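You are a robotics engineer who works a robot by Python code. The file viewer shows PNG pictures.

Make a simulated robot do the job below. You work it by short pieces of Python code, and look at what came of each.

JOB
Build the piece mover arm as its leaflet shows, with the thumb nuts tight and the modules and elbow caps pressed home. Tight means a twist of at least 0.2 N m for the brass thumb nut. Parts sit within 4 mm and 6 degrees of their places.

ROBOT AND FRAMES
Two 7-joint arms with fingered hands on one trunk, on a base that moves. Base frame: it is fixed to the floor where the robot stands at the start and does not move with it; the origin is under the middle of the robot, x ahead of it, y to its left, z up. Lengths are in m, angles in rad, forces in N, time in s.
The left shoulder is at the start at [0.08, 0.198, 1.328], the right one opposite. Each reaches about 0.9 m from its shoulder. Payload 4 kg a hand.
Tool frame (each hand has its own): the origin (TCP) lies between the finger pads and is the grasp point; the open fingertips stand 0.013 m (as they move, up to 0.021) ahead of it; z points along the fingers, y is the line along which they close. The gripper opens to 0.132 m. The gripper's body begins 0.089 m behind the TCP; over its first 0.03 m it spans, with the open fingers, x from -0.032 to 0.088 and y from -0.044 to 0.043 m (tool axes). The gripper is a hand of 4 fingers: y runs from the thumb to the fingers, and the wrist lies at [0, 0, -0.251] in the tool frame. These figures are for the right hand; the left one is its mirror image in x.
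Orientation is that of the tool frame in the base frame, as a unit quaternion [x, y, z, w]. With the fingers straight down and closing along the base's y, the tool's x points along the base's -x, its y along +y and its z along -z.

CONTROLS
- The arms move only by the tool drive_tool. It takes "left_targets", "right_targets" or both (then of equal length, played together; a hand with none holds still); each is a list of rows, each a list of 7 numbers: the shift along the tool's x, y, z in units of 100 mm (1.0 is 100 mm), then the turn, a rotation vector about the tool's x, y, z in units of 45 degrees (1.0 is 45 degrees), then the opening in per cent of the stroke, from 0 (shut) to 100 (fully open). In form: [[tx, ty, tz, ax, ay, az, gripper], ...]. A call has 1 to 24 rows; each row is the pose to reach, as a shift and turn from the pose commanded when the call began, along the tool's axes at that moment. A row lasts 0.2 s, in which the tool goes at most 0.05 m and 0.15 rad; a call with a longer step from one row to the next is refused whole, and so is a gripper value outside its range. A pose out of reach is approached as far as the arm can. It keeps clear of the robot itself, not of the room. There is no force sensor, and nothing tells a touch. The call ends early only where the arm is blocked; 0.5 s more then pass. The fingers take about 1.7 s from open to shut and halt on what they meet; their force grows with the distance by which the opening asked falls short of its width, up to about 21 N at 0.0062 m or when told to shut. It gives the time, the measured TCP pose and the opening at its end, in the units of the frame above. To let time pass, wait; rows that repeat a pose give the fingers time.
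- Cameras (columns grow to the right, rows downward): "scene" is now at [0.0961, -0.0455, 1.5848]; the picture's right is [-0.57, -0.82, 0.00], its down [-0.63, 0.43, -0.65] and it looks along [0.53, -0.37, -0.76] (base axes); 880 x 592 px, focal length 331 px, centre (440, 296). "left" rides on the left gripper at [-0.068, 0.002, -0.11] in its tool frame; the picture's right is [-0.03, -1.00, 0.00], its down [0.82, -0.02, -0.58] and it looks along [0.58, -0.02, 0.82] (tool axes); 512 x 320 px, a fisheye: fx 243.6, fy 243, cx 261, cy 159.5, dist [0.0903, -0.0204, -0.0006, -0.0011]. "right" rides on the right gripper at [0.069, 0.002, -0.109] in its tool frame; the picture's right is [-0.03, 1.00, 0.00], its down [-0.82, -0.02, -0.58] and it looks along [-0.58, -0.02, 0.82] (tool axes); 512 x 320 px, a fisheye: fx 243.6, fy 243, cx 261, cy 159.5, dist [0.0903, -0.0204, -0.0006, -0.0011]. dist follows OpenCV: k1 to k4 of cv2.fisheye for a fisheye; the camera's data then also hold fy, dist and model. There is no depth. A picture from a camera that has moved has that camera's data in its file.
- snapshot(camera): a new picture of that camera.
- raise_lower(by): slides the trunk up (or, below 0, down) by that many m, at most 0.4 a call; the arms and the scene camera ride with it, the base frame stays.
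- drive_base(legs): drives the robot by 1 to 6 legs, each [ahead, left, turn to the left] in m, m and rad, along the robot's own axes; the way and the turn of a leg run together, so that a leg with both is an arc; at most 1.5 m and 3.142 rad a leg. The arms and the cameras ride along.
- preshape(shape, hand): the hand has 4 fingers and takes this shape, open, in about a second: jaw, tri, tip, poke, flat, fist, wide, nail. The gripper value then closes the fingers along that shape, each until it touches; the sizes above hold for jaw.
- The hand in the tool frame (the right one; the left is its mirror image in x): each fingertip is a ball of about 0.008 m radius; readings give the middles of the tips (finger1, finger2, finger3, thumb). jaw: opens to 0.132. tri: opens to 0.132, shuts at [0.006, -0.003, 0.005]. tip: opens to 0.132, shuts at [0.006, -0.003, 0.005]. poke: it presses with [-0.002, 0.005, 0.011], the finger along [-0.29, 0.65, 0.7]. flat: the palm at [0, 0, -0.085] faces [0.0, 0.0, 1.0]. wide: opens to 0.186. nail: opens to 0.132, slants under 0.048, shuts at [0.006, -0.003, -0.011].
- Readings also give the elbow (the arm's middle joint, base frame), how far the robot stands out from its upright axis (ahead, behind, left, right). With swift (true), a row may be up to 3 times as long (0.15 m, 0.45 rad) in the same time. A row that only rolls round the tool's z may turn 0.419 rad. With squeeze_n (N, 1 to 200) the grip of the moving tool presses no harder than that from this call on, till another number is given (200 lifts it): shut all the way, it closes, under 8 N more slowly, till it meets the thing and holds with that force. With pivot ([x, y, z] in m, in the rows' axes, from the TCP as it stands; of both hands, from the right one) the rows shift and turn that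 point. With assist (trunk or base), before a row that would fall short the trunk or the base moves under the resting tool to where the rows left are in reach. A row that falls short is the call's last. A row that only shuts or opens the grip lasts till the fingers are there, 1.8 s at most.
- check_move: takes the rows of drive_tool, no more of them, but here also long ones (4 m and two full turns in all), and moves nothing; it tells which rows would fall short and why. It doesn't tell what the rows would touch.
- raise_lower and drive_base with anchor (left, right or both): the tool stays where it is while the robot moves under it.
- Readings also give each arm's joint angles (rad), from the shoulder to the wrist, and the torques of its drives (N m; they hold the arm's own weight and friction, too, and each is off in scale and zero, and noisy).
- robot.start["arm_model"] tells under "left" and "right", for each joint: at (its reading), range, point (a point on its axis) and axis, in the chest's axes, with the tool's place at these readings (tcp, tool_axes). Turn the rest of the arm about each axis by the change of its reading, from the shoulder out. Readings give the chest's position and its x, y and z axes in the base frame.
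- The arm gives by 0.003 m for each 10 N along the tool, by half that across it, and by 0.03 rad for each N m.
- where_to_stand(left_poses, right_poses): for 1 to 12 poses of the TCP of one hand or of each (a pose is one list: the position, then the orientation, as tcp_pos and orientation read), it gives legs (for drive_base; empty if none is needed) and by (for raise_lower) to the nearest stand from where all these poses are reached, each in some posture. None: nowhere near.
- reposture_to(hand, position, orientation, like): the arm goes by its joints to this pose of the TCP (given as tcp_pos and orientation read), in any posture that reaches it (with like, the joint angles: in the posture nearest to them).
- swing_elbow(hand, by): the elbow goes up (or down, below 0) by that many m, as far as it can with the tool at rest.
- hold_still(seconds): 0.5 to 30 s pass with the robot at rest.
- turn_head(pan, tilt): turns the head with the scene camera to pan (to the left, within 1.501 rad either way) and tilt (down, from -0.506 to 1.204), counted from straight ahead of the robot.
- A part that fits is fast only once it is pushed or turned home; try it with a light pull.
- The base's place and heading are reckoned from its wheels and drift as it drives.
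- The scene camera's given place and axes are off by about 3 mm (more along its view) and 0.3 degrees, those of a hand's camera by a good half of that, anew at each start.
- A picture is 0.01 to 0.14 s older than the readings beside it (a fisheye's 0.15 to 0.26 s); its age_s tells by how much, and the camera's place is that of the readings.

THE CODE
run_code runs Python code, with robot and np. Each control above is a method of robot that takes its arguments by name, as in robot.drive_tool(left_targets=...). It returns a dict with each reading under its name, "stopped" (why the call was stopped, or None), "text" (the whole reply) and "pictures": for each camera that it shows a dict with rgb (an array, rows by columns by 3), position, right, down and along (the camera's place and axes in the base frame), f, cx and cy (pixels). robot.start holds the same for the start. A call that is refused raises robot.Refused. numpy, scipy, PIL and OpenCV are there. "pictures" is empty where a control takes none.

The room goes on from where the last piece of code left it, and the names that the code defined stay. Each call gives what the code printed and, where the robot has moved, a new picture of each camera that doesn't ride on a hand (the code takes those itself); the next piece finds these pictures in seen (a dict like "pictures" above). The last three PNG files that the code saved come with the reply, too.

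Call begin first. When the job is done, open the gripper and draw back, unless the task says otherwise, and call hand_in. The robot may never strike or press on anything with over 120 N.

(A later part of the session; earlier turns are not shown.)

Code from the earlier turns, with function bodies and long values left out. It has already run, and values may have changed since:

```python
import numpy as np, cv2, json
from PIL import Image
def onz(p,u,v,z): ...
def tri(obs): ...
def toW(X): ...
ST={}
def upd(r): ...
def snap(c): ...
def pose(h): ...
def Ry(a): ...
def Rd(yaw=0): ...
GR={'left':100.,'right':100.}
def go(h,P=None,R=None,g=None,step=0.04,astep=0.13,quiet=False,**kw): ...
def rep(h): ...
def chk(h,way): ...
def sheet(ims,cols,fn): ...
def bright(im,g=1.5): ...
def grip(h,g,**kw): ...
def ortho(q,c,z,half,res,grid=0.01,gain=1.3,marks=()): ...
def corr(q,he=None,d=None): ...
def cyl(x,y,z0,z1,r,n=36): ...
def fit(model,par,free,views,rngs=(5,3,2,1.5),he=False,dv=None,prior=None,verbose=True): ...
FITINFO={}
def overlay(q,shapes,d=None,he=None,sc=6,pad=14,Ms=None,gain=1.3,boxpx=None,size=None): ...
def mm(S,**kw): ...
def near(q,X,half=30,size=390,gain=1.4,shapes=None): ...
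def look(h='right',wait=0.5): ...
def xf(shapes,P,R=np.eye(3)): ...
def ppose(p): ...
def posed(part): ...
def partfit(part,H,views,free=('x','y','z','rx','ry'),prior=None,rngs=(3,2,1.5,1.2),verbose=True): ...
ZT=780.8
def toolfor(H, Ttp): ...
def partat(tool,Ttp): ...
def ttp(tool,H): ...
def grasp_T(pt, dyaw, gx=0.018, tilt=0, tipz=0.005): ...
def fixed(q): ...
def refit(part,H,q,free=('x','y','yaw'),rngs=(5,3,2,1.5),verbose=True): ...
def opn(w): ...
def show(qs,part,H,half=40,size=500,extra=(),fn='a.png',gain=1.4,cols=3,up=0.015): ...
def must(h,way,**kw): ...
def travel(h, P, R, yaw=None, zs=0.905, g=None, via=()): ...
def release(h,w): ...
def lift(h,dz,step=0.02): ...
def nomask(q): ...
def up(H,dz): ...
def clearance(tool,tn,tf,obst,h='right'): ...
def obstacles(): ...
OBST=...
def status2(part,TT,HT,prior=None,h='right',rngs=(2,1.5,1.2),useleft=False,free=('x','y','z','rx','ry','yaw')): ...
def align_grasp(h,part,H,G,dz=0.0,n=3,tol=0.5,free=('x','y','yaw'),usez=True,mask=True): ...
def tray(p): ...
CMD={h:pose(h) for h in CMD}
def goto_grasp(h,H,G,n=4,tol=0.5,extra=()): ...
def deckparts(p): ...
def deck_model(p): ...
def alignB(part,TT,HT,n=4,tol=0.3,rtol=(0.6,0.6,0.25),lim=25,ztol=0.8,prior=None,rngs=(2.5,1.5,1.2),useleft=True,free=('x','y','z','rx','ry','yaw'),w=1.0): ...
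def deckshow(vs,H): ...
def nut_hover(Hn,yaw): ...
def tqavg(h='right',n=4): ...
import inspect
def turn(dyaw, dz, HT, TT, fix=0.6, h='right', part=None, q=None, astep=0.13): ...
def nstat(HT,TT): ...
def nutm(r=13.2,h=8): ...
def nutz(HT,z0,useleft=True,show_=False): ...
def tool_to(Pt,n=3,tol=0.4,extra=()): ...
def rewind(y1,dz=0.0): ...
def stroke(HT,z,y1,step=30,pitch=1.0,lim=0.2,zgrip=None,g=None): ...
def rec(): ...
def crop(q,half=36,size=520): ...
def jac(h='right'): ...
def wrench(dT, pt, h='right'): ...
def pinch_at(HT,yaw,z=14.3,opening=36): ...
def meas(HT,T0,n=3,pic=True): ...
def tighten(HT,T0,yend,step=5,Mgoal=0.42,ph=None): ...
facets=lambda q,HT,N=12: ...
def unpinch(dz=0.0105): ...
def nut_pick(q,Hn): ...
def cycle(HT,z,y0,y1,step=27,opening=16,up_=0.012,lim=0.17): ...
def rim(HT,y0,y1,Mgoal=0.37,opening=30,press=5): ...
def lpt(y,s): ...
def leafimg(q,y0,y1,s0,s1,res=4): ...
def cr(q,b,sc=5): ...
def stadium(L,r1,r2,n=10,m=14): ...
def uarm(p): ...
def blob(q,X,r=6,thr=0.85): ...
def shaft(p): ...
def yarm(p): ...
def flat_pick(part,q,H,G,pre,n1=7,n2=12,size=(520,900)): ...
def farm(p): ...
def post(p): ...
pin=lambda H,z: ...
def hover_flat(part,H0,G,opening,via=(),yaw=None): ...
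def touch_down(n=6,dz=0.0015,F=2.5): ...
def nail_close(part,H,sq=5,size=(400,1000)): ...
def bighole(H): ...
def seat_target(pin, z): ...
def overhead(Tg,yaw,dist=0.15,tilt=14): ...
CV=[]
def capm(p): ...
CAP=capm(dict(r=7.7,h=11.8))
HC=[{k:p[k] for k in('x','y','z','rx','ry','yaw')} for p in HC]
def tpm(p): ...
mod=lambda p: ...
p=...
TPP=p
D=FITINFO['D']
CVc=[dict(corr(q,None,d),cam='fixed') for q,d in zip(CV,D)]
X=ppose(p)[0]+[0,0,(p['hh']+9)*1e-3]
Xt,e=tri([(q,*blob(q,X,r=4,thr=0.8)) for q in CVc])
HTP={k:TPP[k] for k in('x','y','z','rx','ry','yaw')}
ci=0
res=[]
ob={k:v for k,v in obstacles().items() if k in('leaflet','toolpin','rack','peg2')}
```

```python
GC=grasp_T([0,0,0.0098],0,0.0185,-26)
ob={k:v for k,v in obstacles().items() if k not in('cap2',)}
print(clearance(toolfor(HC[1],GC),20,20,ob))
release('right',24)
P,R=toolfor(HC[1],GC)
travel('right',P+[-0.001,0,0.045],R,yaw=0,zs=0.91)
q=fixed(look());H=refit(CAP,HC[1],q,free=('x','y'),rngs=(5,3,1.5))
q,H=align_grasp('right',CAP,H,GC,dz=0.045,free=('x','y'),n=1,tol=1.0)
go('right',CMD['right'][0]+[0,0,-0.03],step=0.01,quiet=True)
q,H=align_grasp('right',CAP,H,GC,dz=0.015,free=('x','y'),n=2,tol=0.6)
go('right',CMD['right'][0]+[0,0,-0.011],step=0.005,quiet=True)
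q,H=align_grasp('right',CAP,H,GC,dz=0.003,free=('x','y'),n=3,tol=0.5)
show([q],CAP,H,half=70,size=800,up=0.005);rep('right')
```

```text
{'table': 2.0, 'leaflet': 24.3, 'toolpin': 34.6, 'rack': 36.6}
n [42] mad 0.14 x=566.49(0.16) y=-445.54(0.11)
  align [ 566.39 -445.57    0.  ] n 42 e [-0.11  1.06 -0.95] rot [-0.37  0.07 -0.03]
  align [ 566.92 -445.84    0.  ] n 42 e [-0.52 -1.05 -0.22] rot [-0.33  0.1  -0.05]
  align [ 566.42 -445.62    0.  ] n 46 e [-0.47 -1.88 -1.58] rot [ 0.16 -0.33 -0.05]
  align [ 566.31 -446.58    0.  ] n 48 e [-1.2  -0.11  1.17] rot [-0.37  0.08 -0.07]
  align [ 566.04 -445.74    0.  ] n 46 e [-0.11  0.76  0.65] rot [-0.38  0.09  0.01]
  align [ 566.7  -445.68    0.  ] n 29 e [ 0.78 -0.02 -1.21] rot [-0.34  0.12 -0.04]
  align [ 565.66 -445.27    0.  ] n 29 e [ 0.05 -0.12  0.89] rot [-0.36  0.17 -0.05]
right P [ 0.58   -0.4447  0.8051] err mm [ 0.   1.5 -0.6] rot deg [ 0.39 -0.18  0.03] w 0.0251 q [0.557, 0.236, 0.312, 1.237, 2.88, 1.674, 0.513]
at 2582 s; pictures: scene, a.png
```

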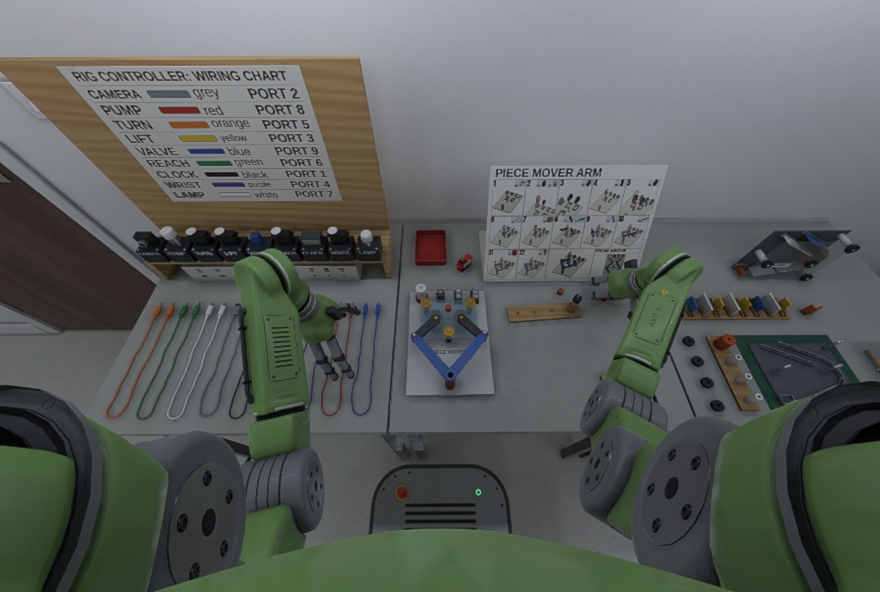

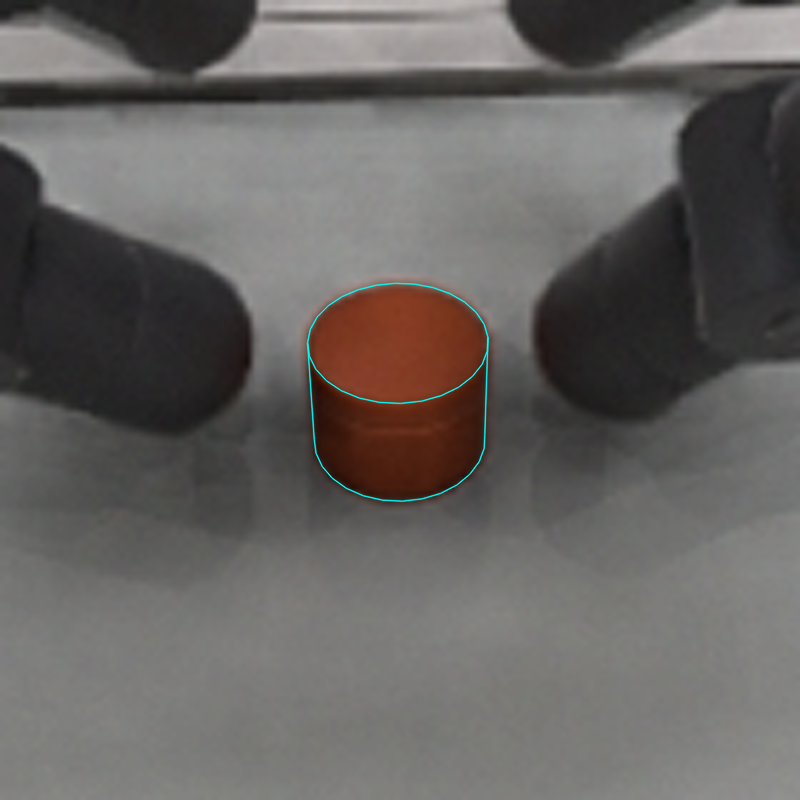

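```python
print(ST['chest position'],pose('left')[0])
def cap_pick(q,H,G):
    T0=tqavg('right',2)
    go('right',CMD['right'][0]+[0,0,toolfor(H,G)[0][2]-q['tool'][0][2]-0.0004],step=0.002,quiet=True)
    q0=fixed(look());H0=refit(CAP,H,nomask(q0),free=('x','y'),rngs=(2,1.5));print(q0['tool'][0],toolfor(H0,G)[0],np.round(wrench(tqavg('right',2)-T0,np.zeros(3))[:3],1))
    grip('right',opn(18.5),squeeze_n=200);grip('right',0,squeeze_n=7);print(ST['right_grip_width'])
    q1=fixed(look());H1=refit(CAP,H0,nomask(q1),free=('x','y'),rngs=(4,2.5,1.5));TT=ttp(q1['tool'],H1);print(TT[0],q1['tips'].round(1).tolist())
    lift('right',0.01,step=0.004);out=[(q0,H0),(q1,H1)]
    q2=fixed(look('right',2));H2=partfit(CAP,partat(q2['tool'],TT),[nomask(q2)],free=('x','y','z','rx','ry'),prior=dict(rx=4,ry=4));TT2=ttp(q2['tool'],H2);print(TT2[0],q2['tips'].round(1).tolist());out.append((q2,H2))
    sheet([near(q,ppose(H)[0]+[0,0,0.006],half=36,size=520,shapes=posed(CAP)(H)).rotate(180) for q,H in out],3,'a.png');return TT,TT2
TT,TT2=cap_pick(q,H,GC)
```

```text
[0.2957, -0.1788, 1.2913] [0.406  0.2025 0.8705]
n [50] mad 0.14 x=566.29(0.15) y=-445.59(0.08)
[ 0.5805 -0.4455  0.8035] [ 0.5807 -0.4456  0.8032] [ 0.1  0.1 -0.2]
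0.0145
n [30] mad 0.17 x=567.55(0.15) y=-446.11(0.14)
[ 0.0216 -0.0008  0.0149] [[17.4, 11.9, 4.3], [-17.9, 6.3, 1.6], [-18.1, -5.6, 2.1], [18.5, -14.9, 3.3]]
n [30] mad 0.07 x=568.19(0.50) y=-446.45(0.18) z=791.53(0.35) rx=-0.54(2.70) ry=0.07(3.11)
[ 0.022  -0.0009  0.0147] [[17.4, 11.9, 4.3], [-17.9, 6.3, 1.6], [-18.1, -5.6, 2.1], [18.8, -14.6, 4.3]]
at 2591 s; pictures: scene, a.png
```

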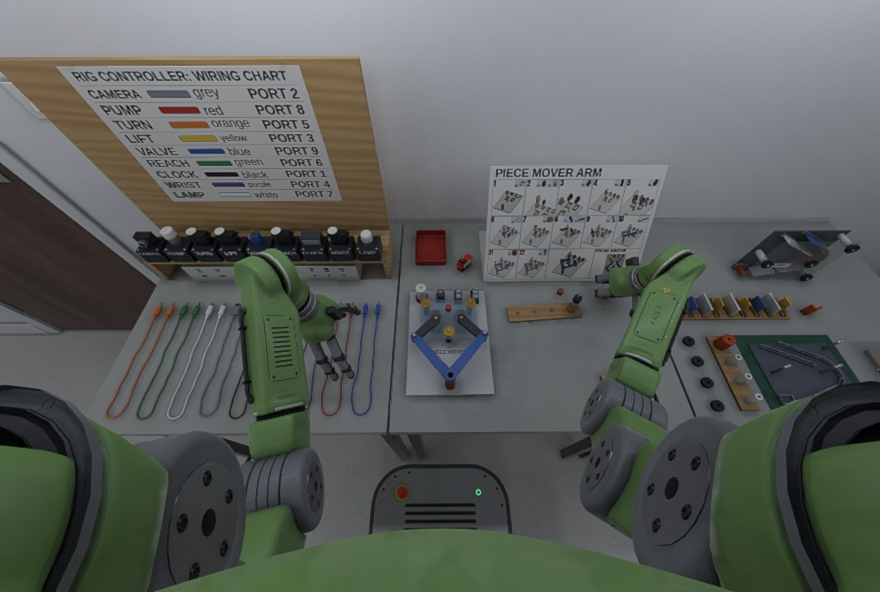

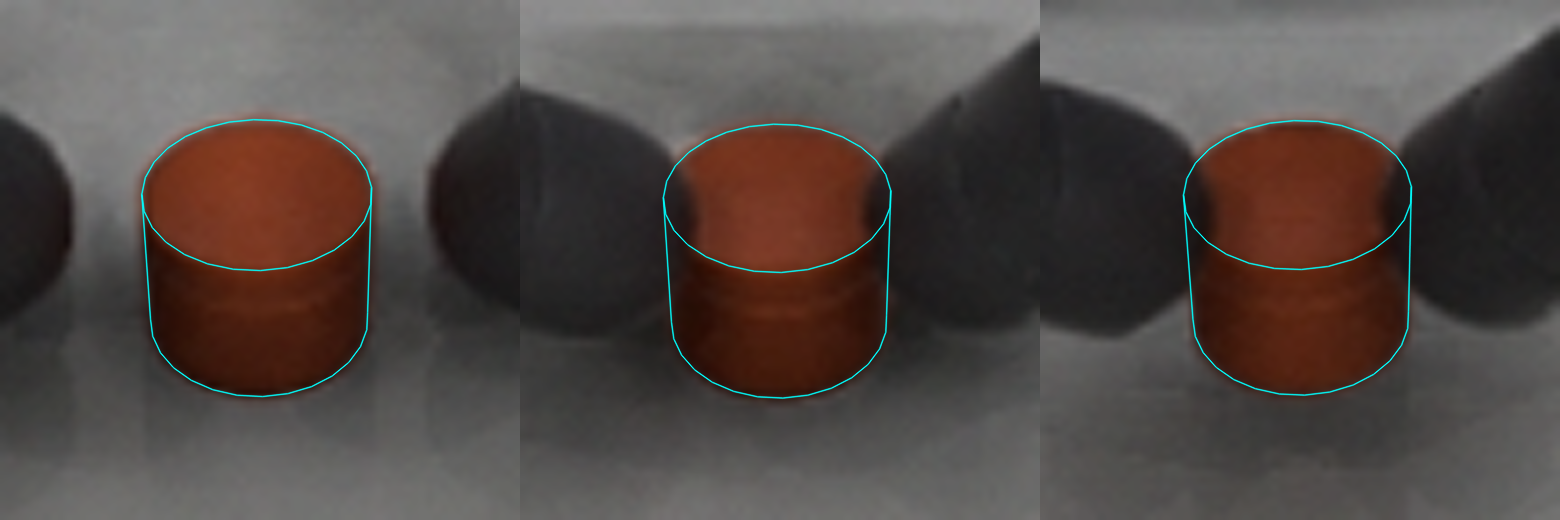

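```python
lift('right',0.095,step=0.02)
HT=dict(x=428.85,y=-106.4,z=858.7,rx=0,ry=0,yaw=0);P,R=toolfor(up(HT,30),TT2);print(P)
travel('right',P,R,yaw=0,zs=0.925,via=[(0.50,-0.3)]);rep('right');print(ST['chest position'])
vs,H,TT3=status2(CAP,TT2,HT,useleft=True,prior=dict(z=1),free=('x','y','z','rx','ry'))
def pinm(p): return [mm(cyl(p['x'],p['y'],p['z0'],p['z1']-1.2,3.95,16),feat='blue+',sign=-1,thr=4,mode='ts',draw='tbsf',col=(255,0,255)),mm(cyl(p['x'],p['y'],p['z1']-0.3,p['z1'],2.6,12),draw='tf',col=(255,0,255))]
pp=dict(x=HT['x'],y=HT['y'],z0=858.7,z1=865)
sheet([near(v,np.array([HT['x'],HT['y'],HT['z']+18])*1e-3,half=h_,size=780,gain=1.5,shapes=posed(CAP)(H)+pinm(pp)).rotate(180) for v,h_ in zip(vs,(60,35))],2,'a.png')
```

```text
[ 0.4421 -0.1058  0.9116]
right P [ 0.4405 -0.1043  0.9155] err mm [-1.5  1.5  3.9] rot deg [ 0.13 -0.15  0.02] w 0.0 q [-0.351, -0.382, 0.597, 2.03, 2.187, 2.26, 1.045]
[0.2974, -0.1761, 1.2917]
x=-0.83 y=1.71 z=33.18 rx=0.10 ry=-0.13 yaw=0.00 inhand [21.96 -0.92 14.74] lag [-0.88  1.67  3.21] tq [4.31, 8.18, 6.44] [0, 0]
at 2598 s; pictures: scene, a.png
```

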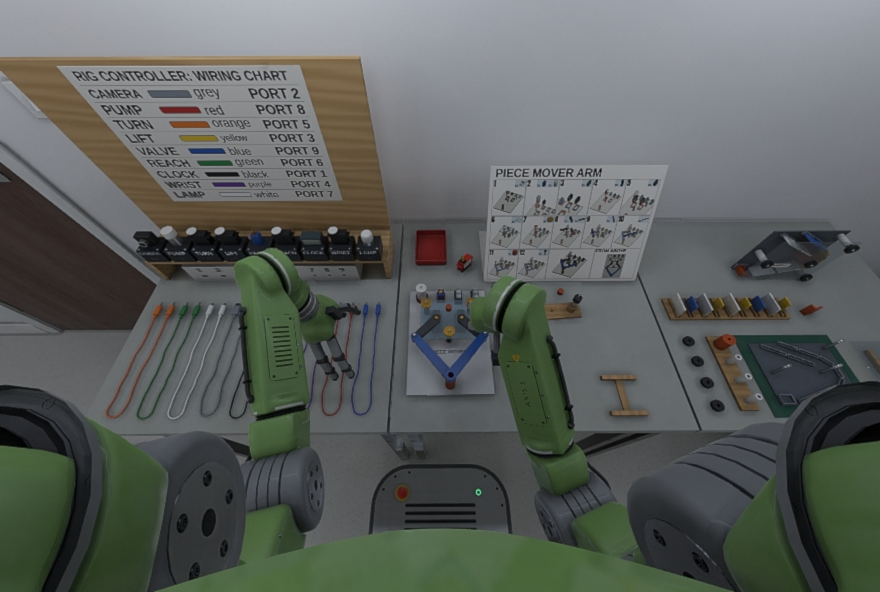

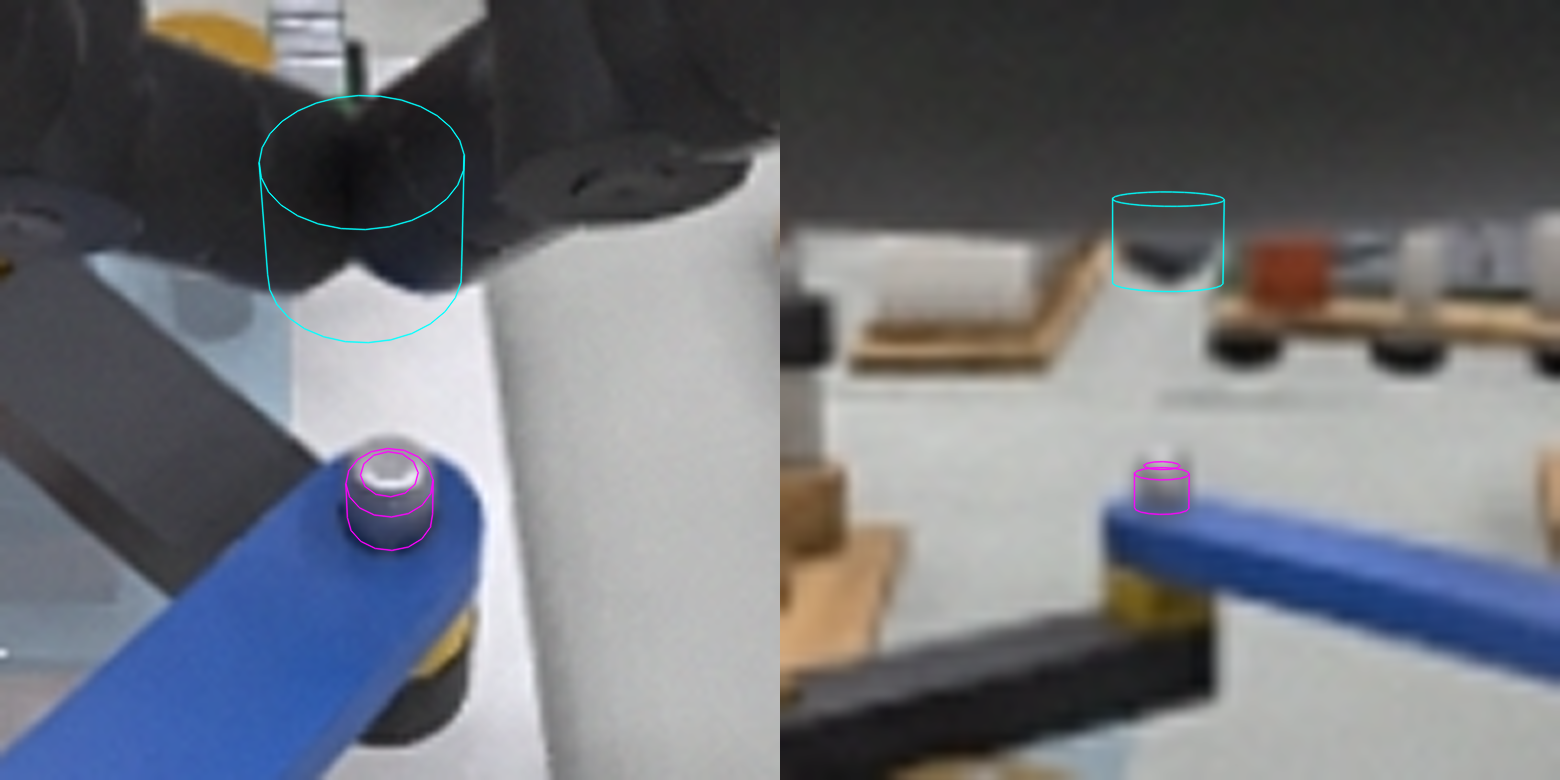

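```python
s=seen['scene'];im=Image.fromarray(s['rgb'])
bright(im.crop((380,230,780,560)).resize((1560,1287),Image.LANCZOS),1.5).save('a.png')
```

```text
at 2598 s; pictures: a.png
```

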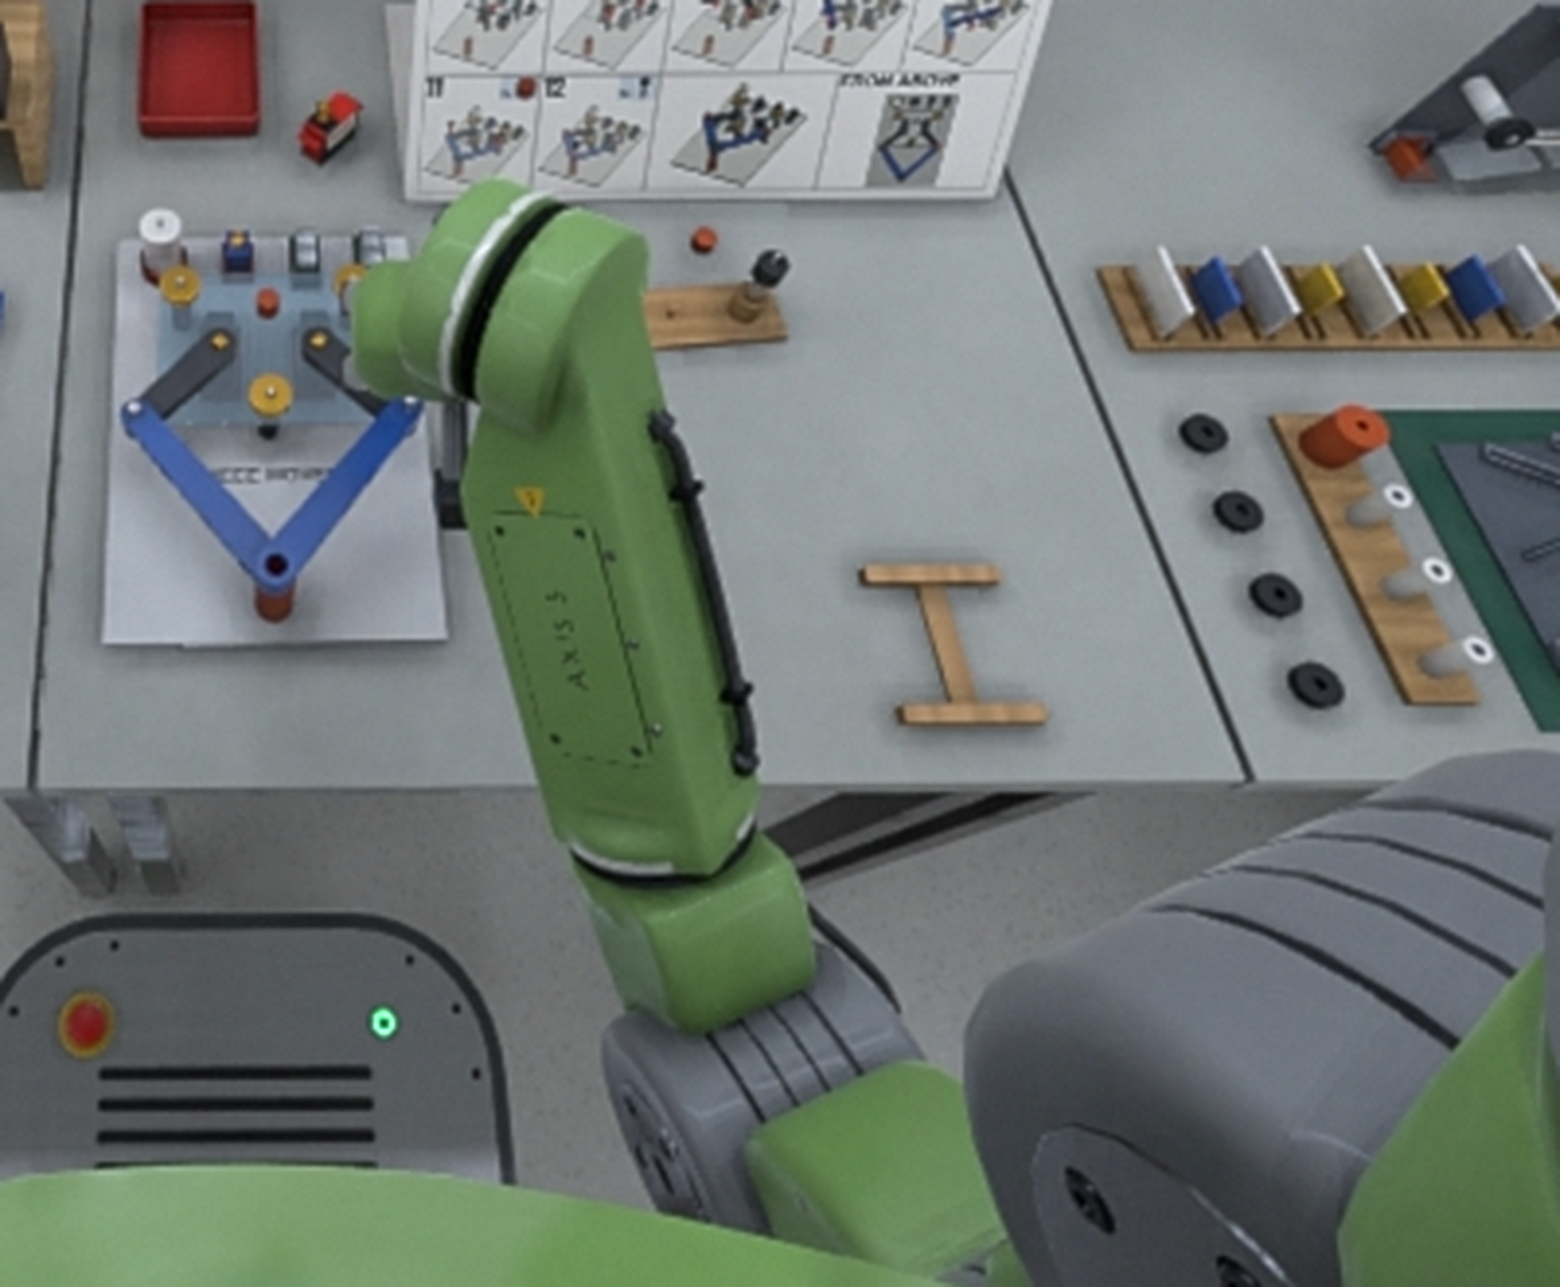

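```python
sheet([bright(Image.fromarray(v['rgb']).rotate(180).resize((1280,800),Image.LANCZOS),1.4) for v in vs],1,'a.png')
```

```text
at 2598 s; pictures: a.png
```

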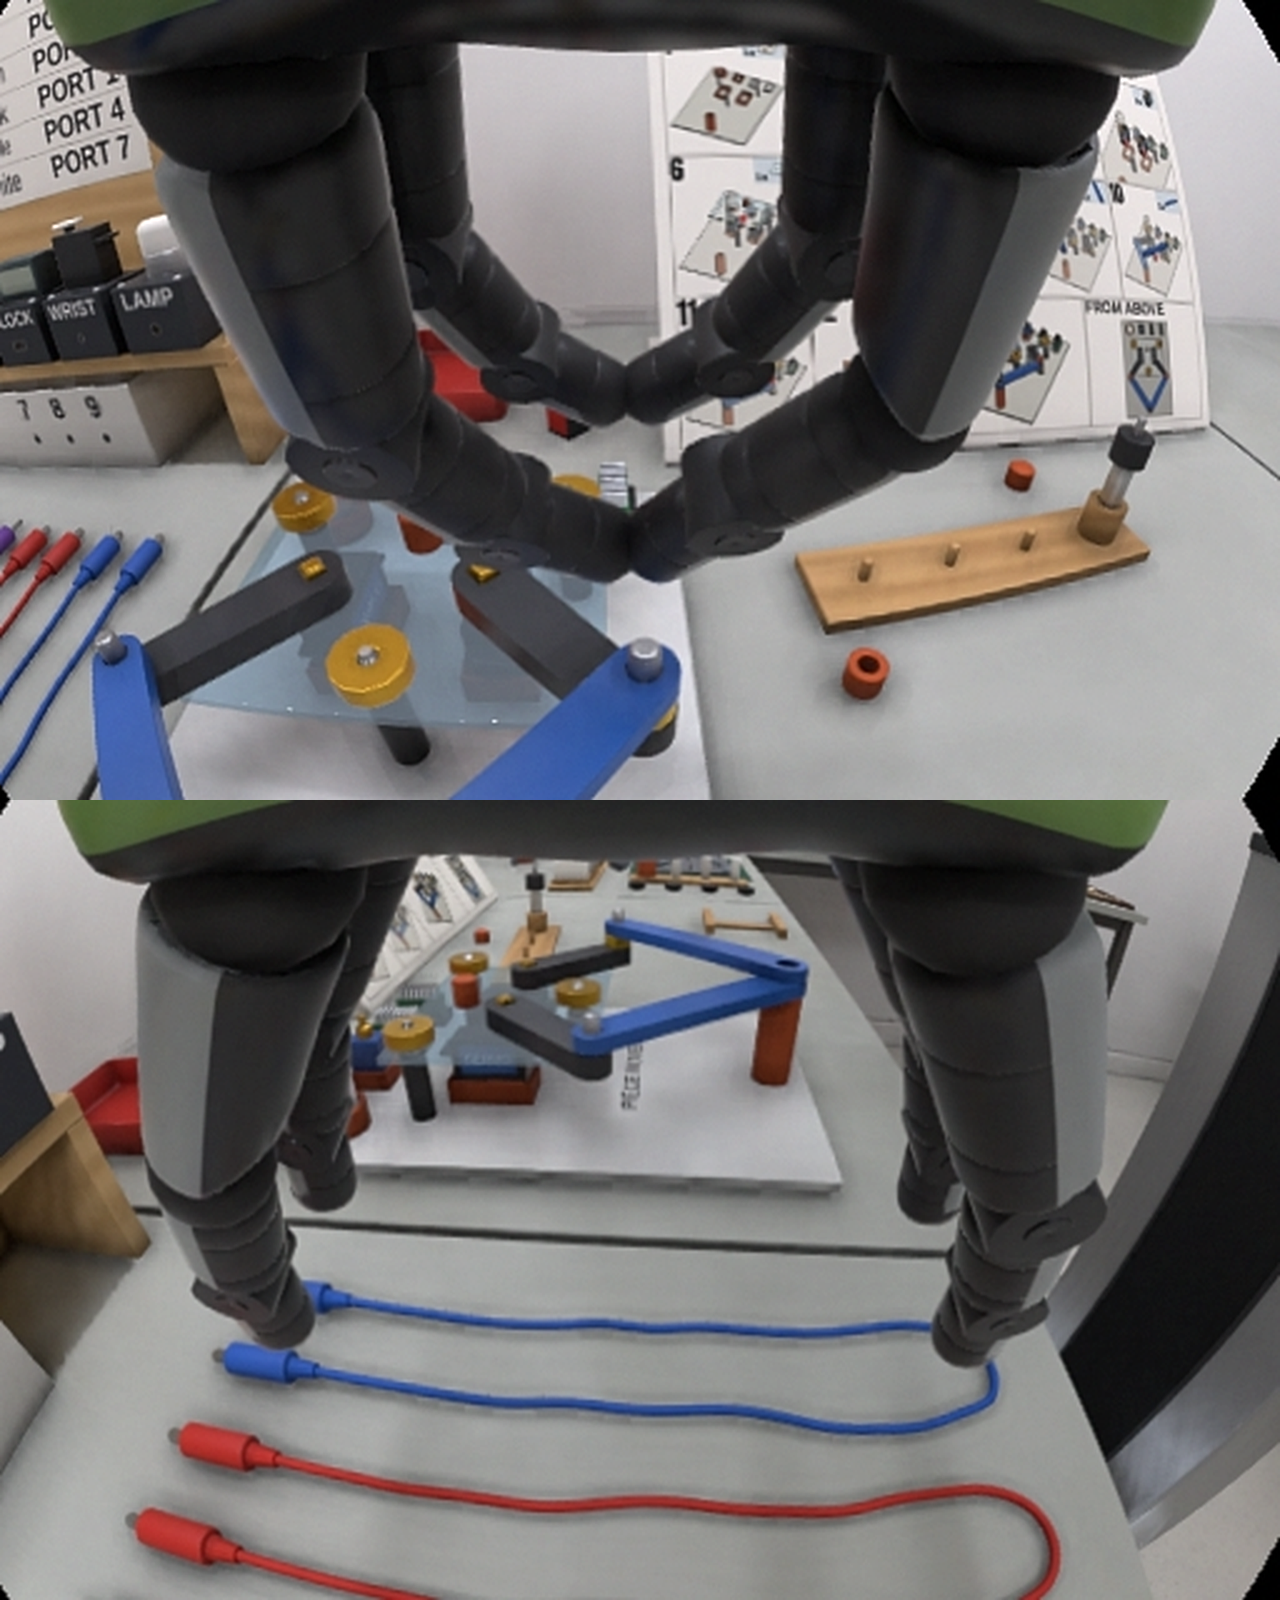

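```python
X=onz(vs[0],511-865/2.5,319-662/2.5,0.7926);print(X)
must('right',[(np.array([0.47,-0.2,0.92]),Rd(0),None)])
r=upd(robot.preshape(shape='nail',hand='right'));GR['right']=100;release('right',48)
q=fixed(look());Hc=refit(CAP,dict(x=X[0]*1000,y=X[1]*1000,z=ZT,rx=0,ry=0,yaw=0),q,free=('x','y'),rngs=(6,3,1.5))
show([q],CAP,Hc,half=60,size=600,up=0.005);print(ST['chest position'])
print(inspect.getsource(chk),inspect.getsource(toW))
```

```text
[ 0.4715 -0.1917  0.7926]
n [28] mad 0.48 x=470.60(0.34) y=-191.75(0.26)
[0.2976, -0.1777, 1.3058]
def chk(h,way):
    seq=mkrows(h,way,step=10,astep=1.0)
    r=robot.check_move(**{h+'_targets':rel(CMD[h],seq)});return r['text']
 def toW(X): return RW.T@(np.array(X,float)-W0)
at 2603 s; pictures: scene, a.png
```

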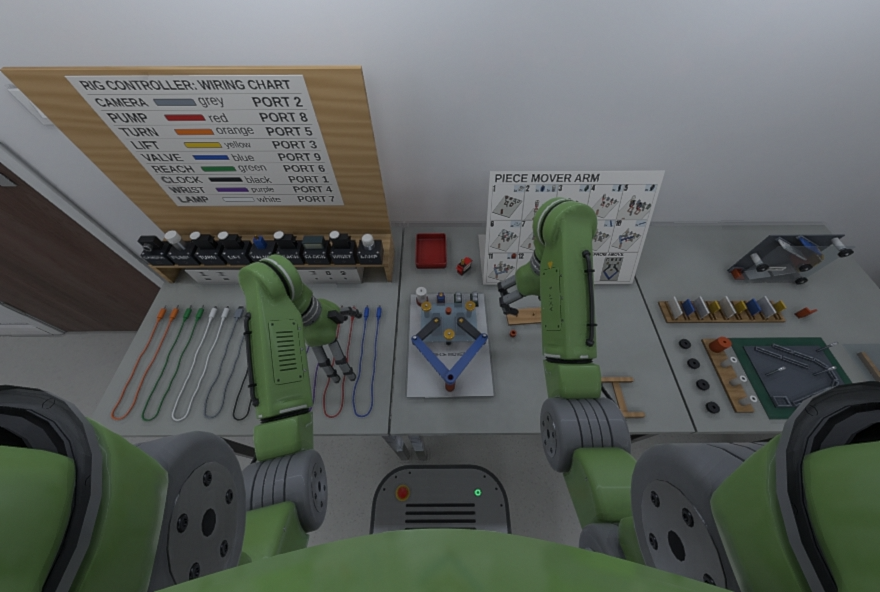

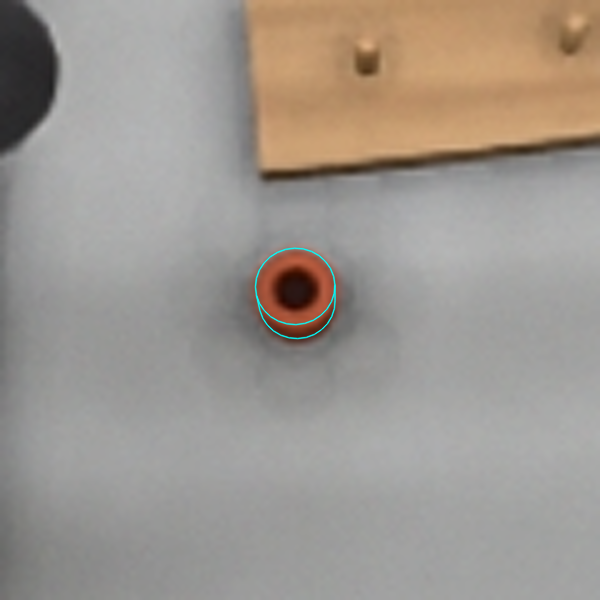

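```python
import inspect
q=fixed(look());qs=snap('scene')
Hc=refit(CAP,Hc,nomask(q),free=('x','y'));print(Hc)
Image.fromarray(np.clip(q['rgb']*1.3,0,255).astype(np.uint8)).resize((1280,800),Image.BICUBIC).rotate(180).save('a.png')
near(q,ppose(Hc)[0]+[0,0,0.006],half=30,size=600,shapes=posed(CAP)(Hc)).rotate(180).save('b.png')
Image.fromarray(qs['rgb']).resize((1320,888),Image.BICUBIC).save('c.png')
print(q['tips'],ST['right_grip_width'])
```

```text
n [28] mad 0.41 x=470.59(0.33) y=-191.73(0.26)
{'x': np.float64(470.5924214419698), 'y': np.float64(-191.72981082510634), 'z': 780.8, 'rx': 0, 'ry': 0, 'yaw': 0}
[[ 17.9  32.2 -11.1]
 [-18.1  32.9 -11.9]
 [-18.  -31.6 -10.5]
 [ 19.1 -32.  -10.6]] 0.0485
at 2604 s; pictures: scene, a.png, b.png, c.png
```

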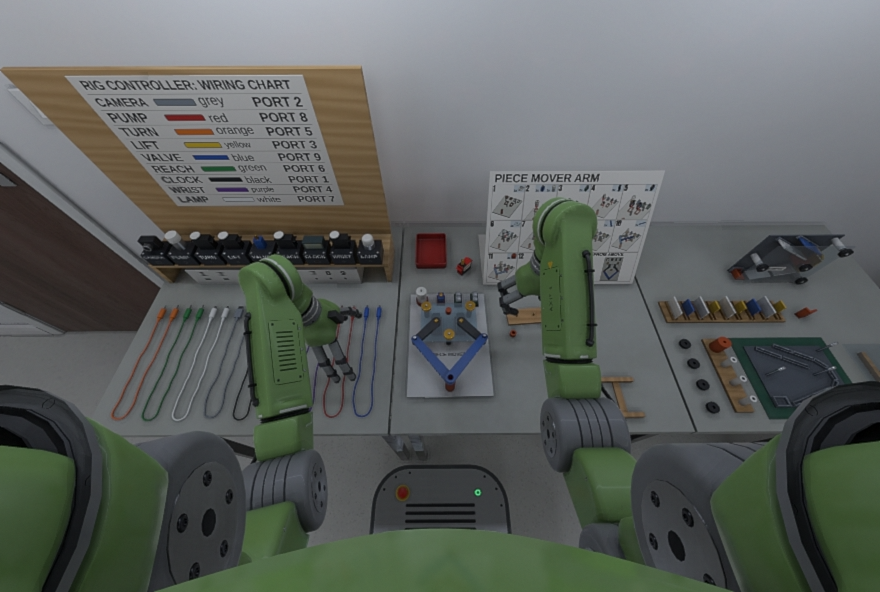

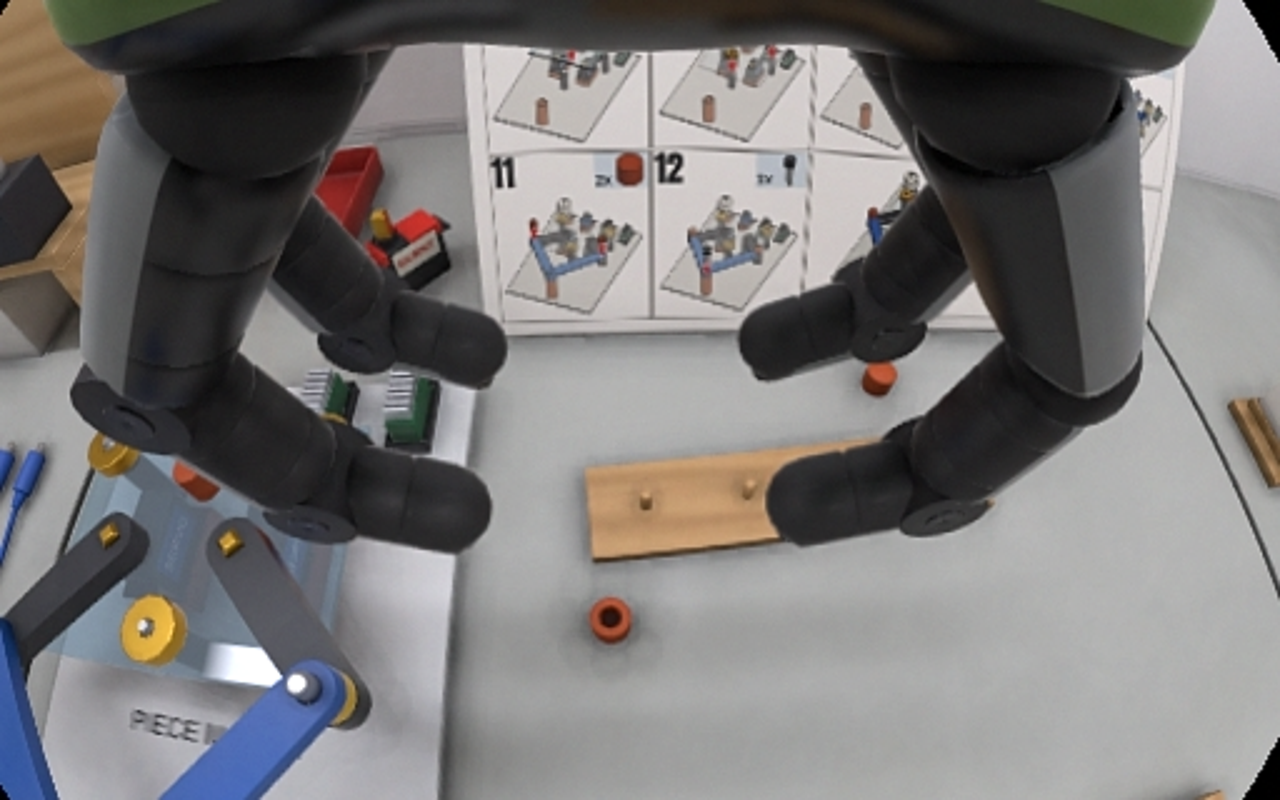

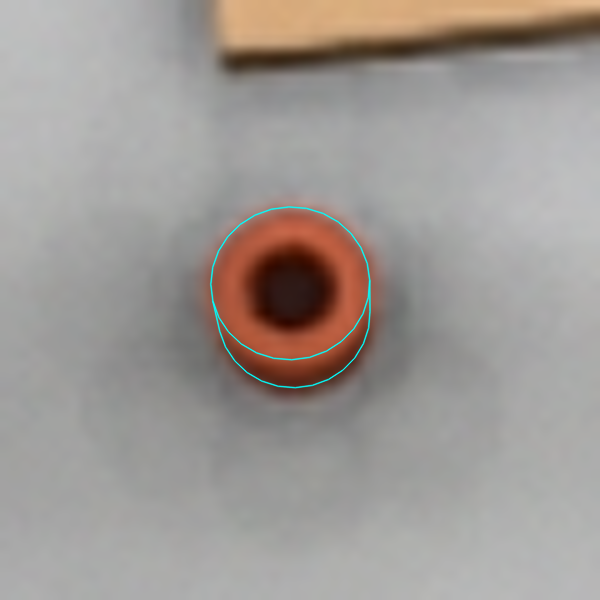

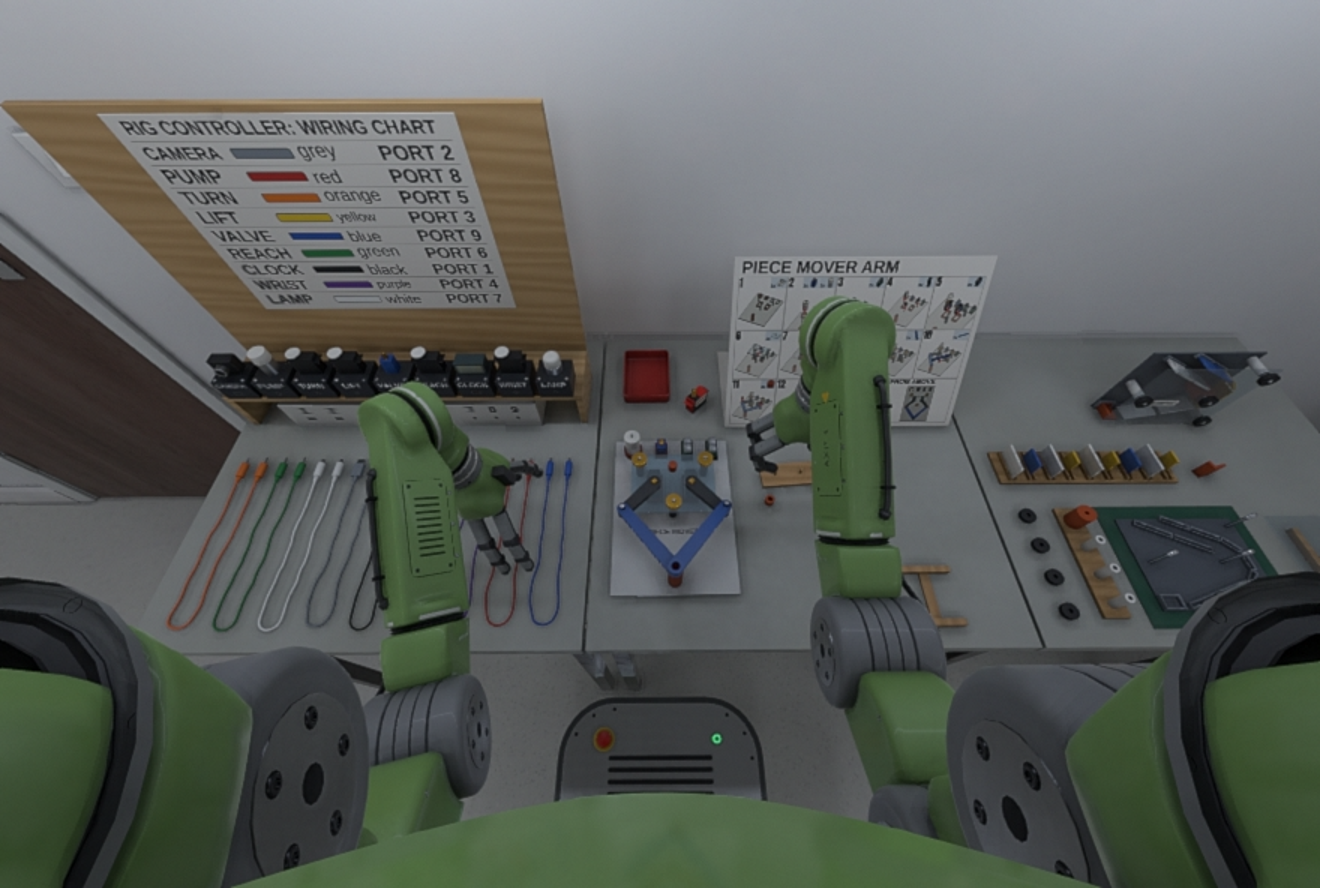

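```python
def ballpose(X,yaw,tilt,gx=-0.018,tipz=-0.011):
    R=Rd(yaw)@Ry(tilt);return np.array(X)-R@np.array([gx,0,tipz]),R
for yaw in (-70,-90,-110):
    for spot in ([0.42,-0.25,0.792],[0.40,-0.23,0.792]):
        way=[(np.array([0.43,-0.24,0.86]),Rd(0),None),(np.array([0.43,-0.24,0.86]),Rd(yaw/2),None)]
        for t in (5,25,45,60,68,74):
            P,R=ballpose(spot,yaw,t);way.append((P,R,None))
        print(yaw,spot,chk('right',way)[:420].replace('\n',' | '))
print(ST['right_joint angles'],ST['right_elbow'] if 'right_elbow' in ST else '')
am=robot.start['arm_model']['right'];print(am)
```

```text
-70 [0.42, -0.25, 0.792] every row is in reach | right fingertips at the last pose, as now bent (base frame): [[0.649, -0.536, 0.828], [0.65, -0.546, 0.794], [0.586, -0.547, 0.793], [0.585, -0.536, 0.829]]
-70 [0.4, -0.23, 0.792] every row is in reach | right fingertips at the last pose, as now bent (base frame): [[0.637, -0.511, 0.828], [0.637, -0.52, 0.794], [0.573, -0.522, 0.793], [0.573, -0.511, 0.829]]
-90 [0.42, -0.25, 0.792] every row is in reach | right fingertips at the last pose, as now bent (base frame): [[0.651, -0.548, 0.828], [0.648, -0.557, 0.794], [0.587, -0.536, 0.793], [0.591, -0.526, 0.829]]
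-90 [0.4, -0.23, 0.792] every row is in reach | right fingertips at the last pose, as now bent (base frame): [[0.639, -0.522, 0.828], [0.635, -0.531, 0.794], [0.575, -0.511, 0.793], [0.578, -0.5, 0.829]]
-110 [0.42, -0.25, 0.792] right hand would fall short: row 5, 6, 7, 8 (row 5: joint 5 at its end (1 is at the shoulder); short by 0.005 m and 0.244 rad; another posture of the arm reaches the last pose; with assist the robot looks for a place from which the rows are in reach) | right fingertips at the last pose, as now bent (base frame): [[0.649, -0.559, 0.828], [0.642, -0.566, 0.794], [0.593, -0.526, 0.793], [0.6, -0.518, 0.829]]
-110 [0.4, -0.23, 0.792] right hand would fall short: row 5, 6, 7, 8 (row 5: joint 5 at its end (1 is at the shoulder); short by 0.003 m and 0.262 rad; another posture of the arm reaches the last pose; with assist the robot looks for a place from which the rows are in reach) | right fingertips at the last pose, as now bent (base frame): [[0.636, -0.533, 0.828], [0.63, -0.541, 0.794], [0.58, -0.501, 0.794], [0.587, -0.492, 0.829]]
[-0.003, -0.267, 1.124, 1.208, 1.859, 2.855, 0.288] [0.405, -0.4234, 1.0628]
{'at': [1.25192, -0.92398, 1.64724, 1.33622, 1.8511, 2.85588, -0.9718], 'range': [[-1.8675, 1.8675], [-1.15192, 2.16421], [-0.45379, 1.65806], [0.03491, 2.56563], [-2.86234, 2.86234], [-2.86234, 2.86234], [-3.00197, 3.00197]], 'point': [[0.0778, -0.196, 0.1005], [0.078, -0.1961, 0.0005], [0.0361, -0.0689, -0.1009], [0.0796, -0.2002, -0.2028], [0.1119, -0.2982, -0.1886], [0.1691, -0.472, -0.0909], [0.1693, -0.4721, -0.1609]], 'axis': [[0.0015, -0.0011, -1.0], [-0.9496, -0.3134, -0.0011], [-0.9496, -0.3134, -0.0011], [-0.9496, -0.3134, -0.0011], [0.276, -0.8379, 0.4708], [0.4892, -0.7158, -0.4984], [0.002, -0.0012, -1.0]], 'slides': [False, False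, False, False, False, False, False], 'tcp': [0.1696, -0.4723, -0.3423], 'tool_axes': [[-1.0, 0.0, -0.002], [0.0, 1.0, -0.0012], [0.002, -0.0012, -1.0]]}
at 2604 s; pictures: scene
```

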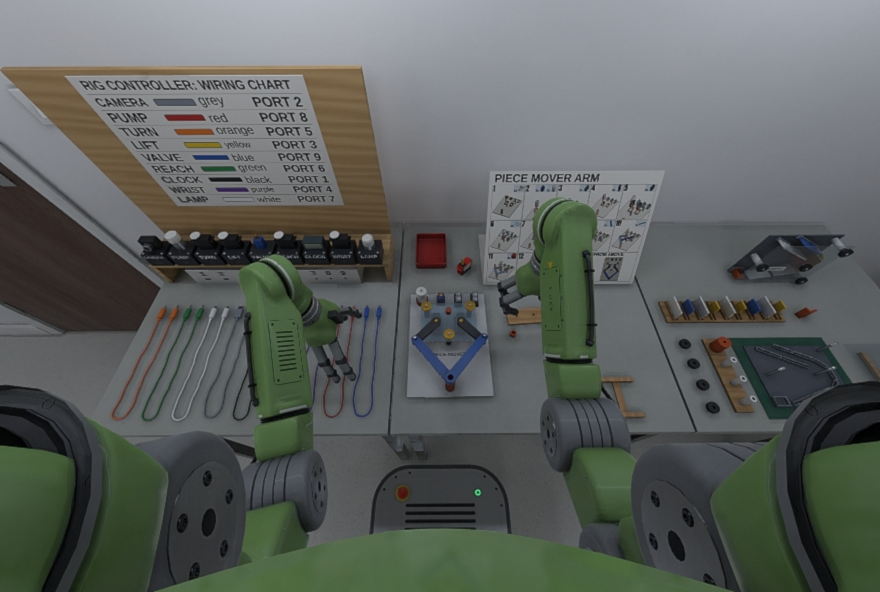

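```python
SPOT=np.array([0.415,-0.245,0.792])
must('right',[(np.array([0.43,-0.245,0.92]),Rd(-45),None)])
P,R=ballpose(SPOT+[0,0,0.08],-90,5);must('right',[(P,R,None)])
for t in (25,45,60,70):
    P,R=ballpose(SPOT+[0,0,0.04],-90,t);must('right',[(P,R,None)])
    print(t,ST['right_joint angles'],toW(ST['right_elbow']))
q=fixed(look());print(q['tool'],CMD['right'])
qs=snap('scene');ql=fixed(look('left',0))
Image.fromarray(np.clip(q['rgb']*1.3,0,255).astype(np.uint8)).resize((1024,640),Image.BICUBIC).rotate(180).save('a.png')
Image.fromarray(np.clip(ql['rgb']*1.3,0,255).astype(np.uint8)).resize((1024,640),Image.BICUBIC).rotate(180).save('b.png')
Image.fromarray(qs['rgb']).crop((400,180,800,480)).resize((1200,900),Image.BICUBIC).save('c.png')
```

```text
25 [0.365, -0.241, 0.642, 1.412, 2.574, 2.532, 1.897] [ 0.1287 -0.2227  1.0219]
45 [0.534, -0.122, 0.593, 1.187, 2.742, 2.695, 1.662] [ 0.1504 -0.2454  1.0261]
60 [0.621, -0.003, 0.534, 0.956, 2.808, 2.822, 1.463] [ 0.1714 -0.2674  1.0308]
70 [0.658, 0.086, 0.55, 0.681, 2.834, 2.883, 1.306] [ 0.1875 -0.2885  1.043 ]
(array([ 0.4146, -0.2277,  0.8469]), array([[ 0.0013,  1.    , -0.0015],
       [ 0.3357,  0.001 ,  0.942 ],
       [ 0.942 , -0.0017, -0.3357]])) (array([ 0.415 , -0.2285,  0.8452]), array([[-0.    ,  1.    , -0.    ],
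       [ 0.342 ,  0.    ,  0.9397],
       [ 0.9397, -0.    , -0.342 ]]))
at 2612 s; pictures: scene, a.png, b.png, c.png
```

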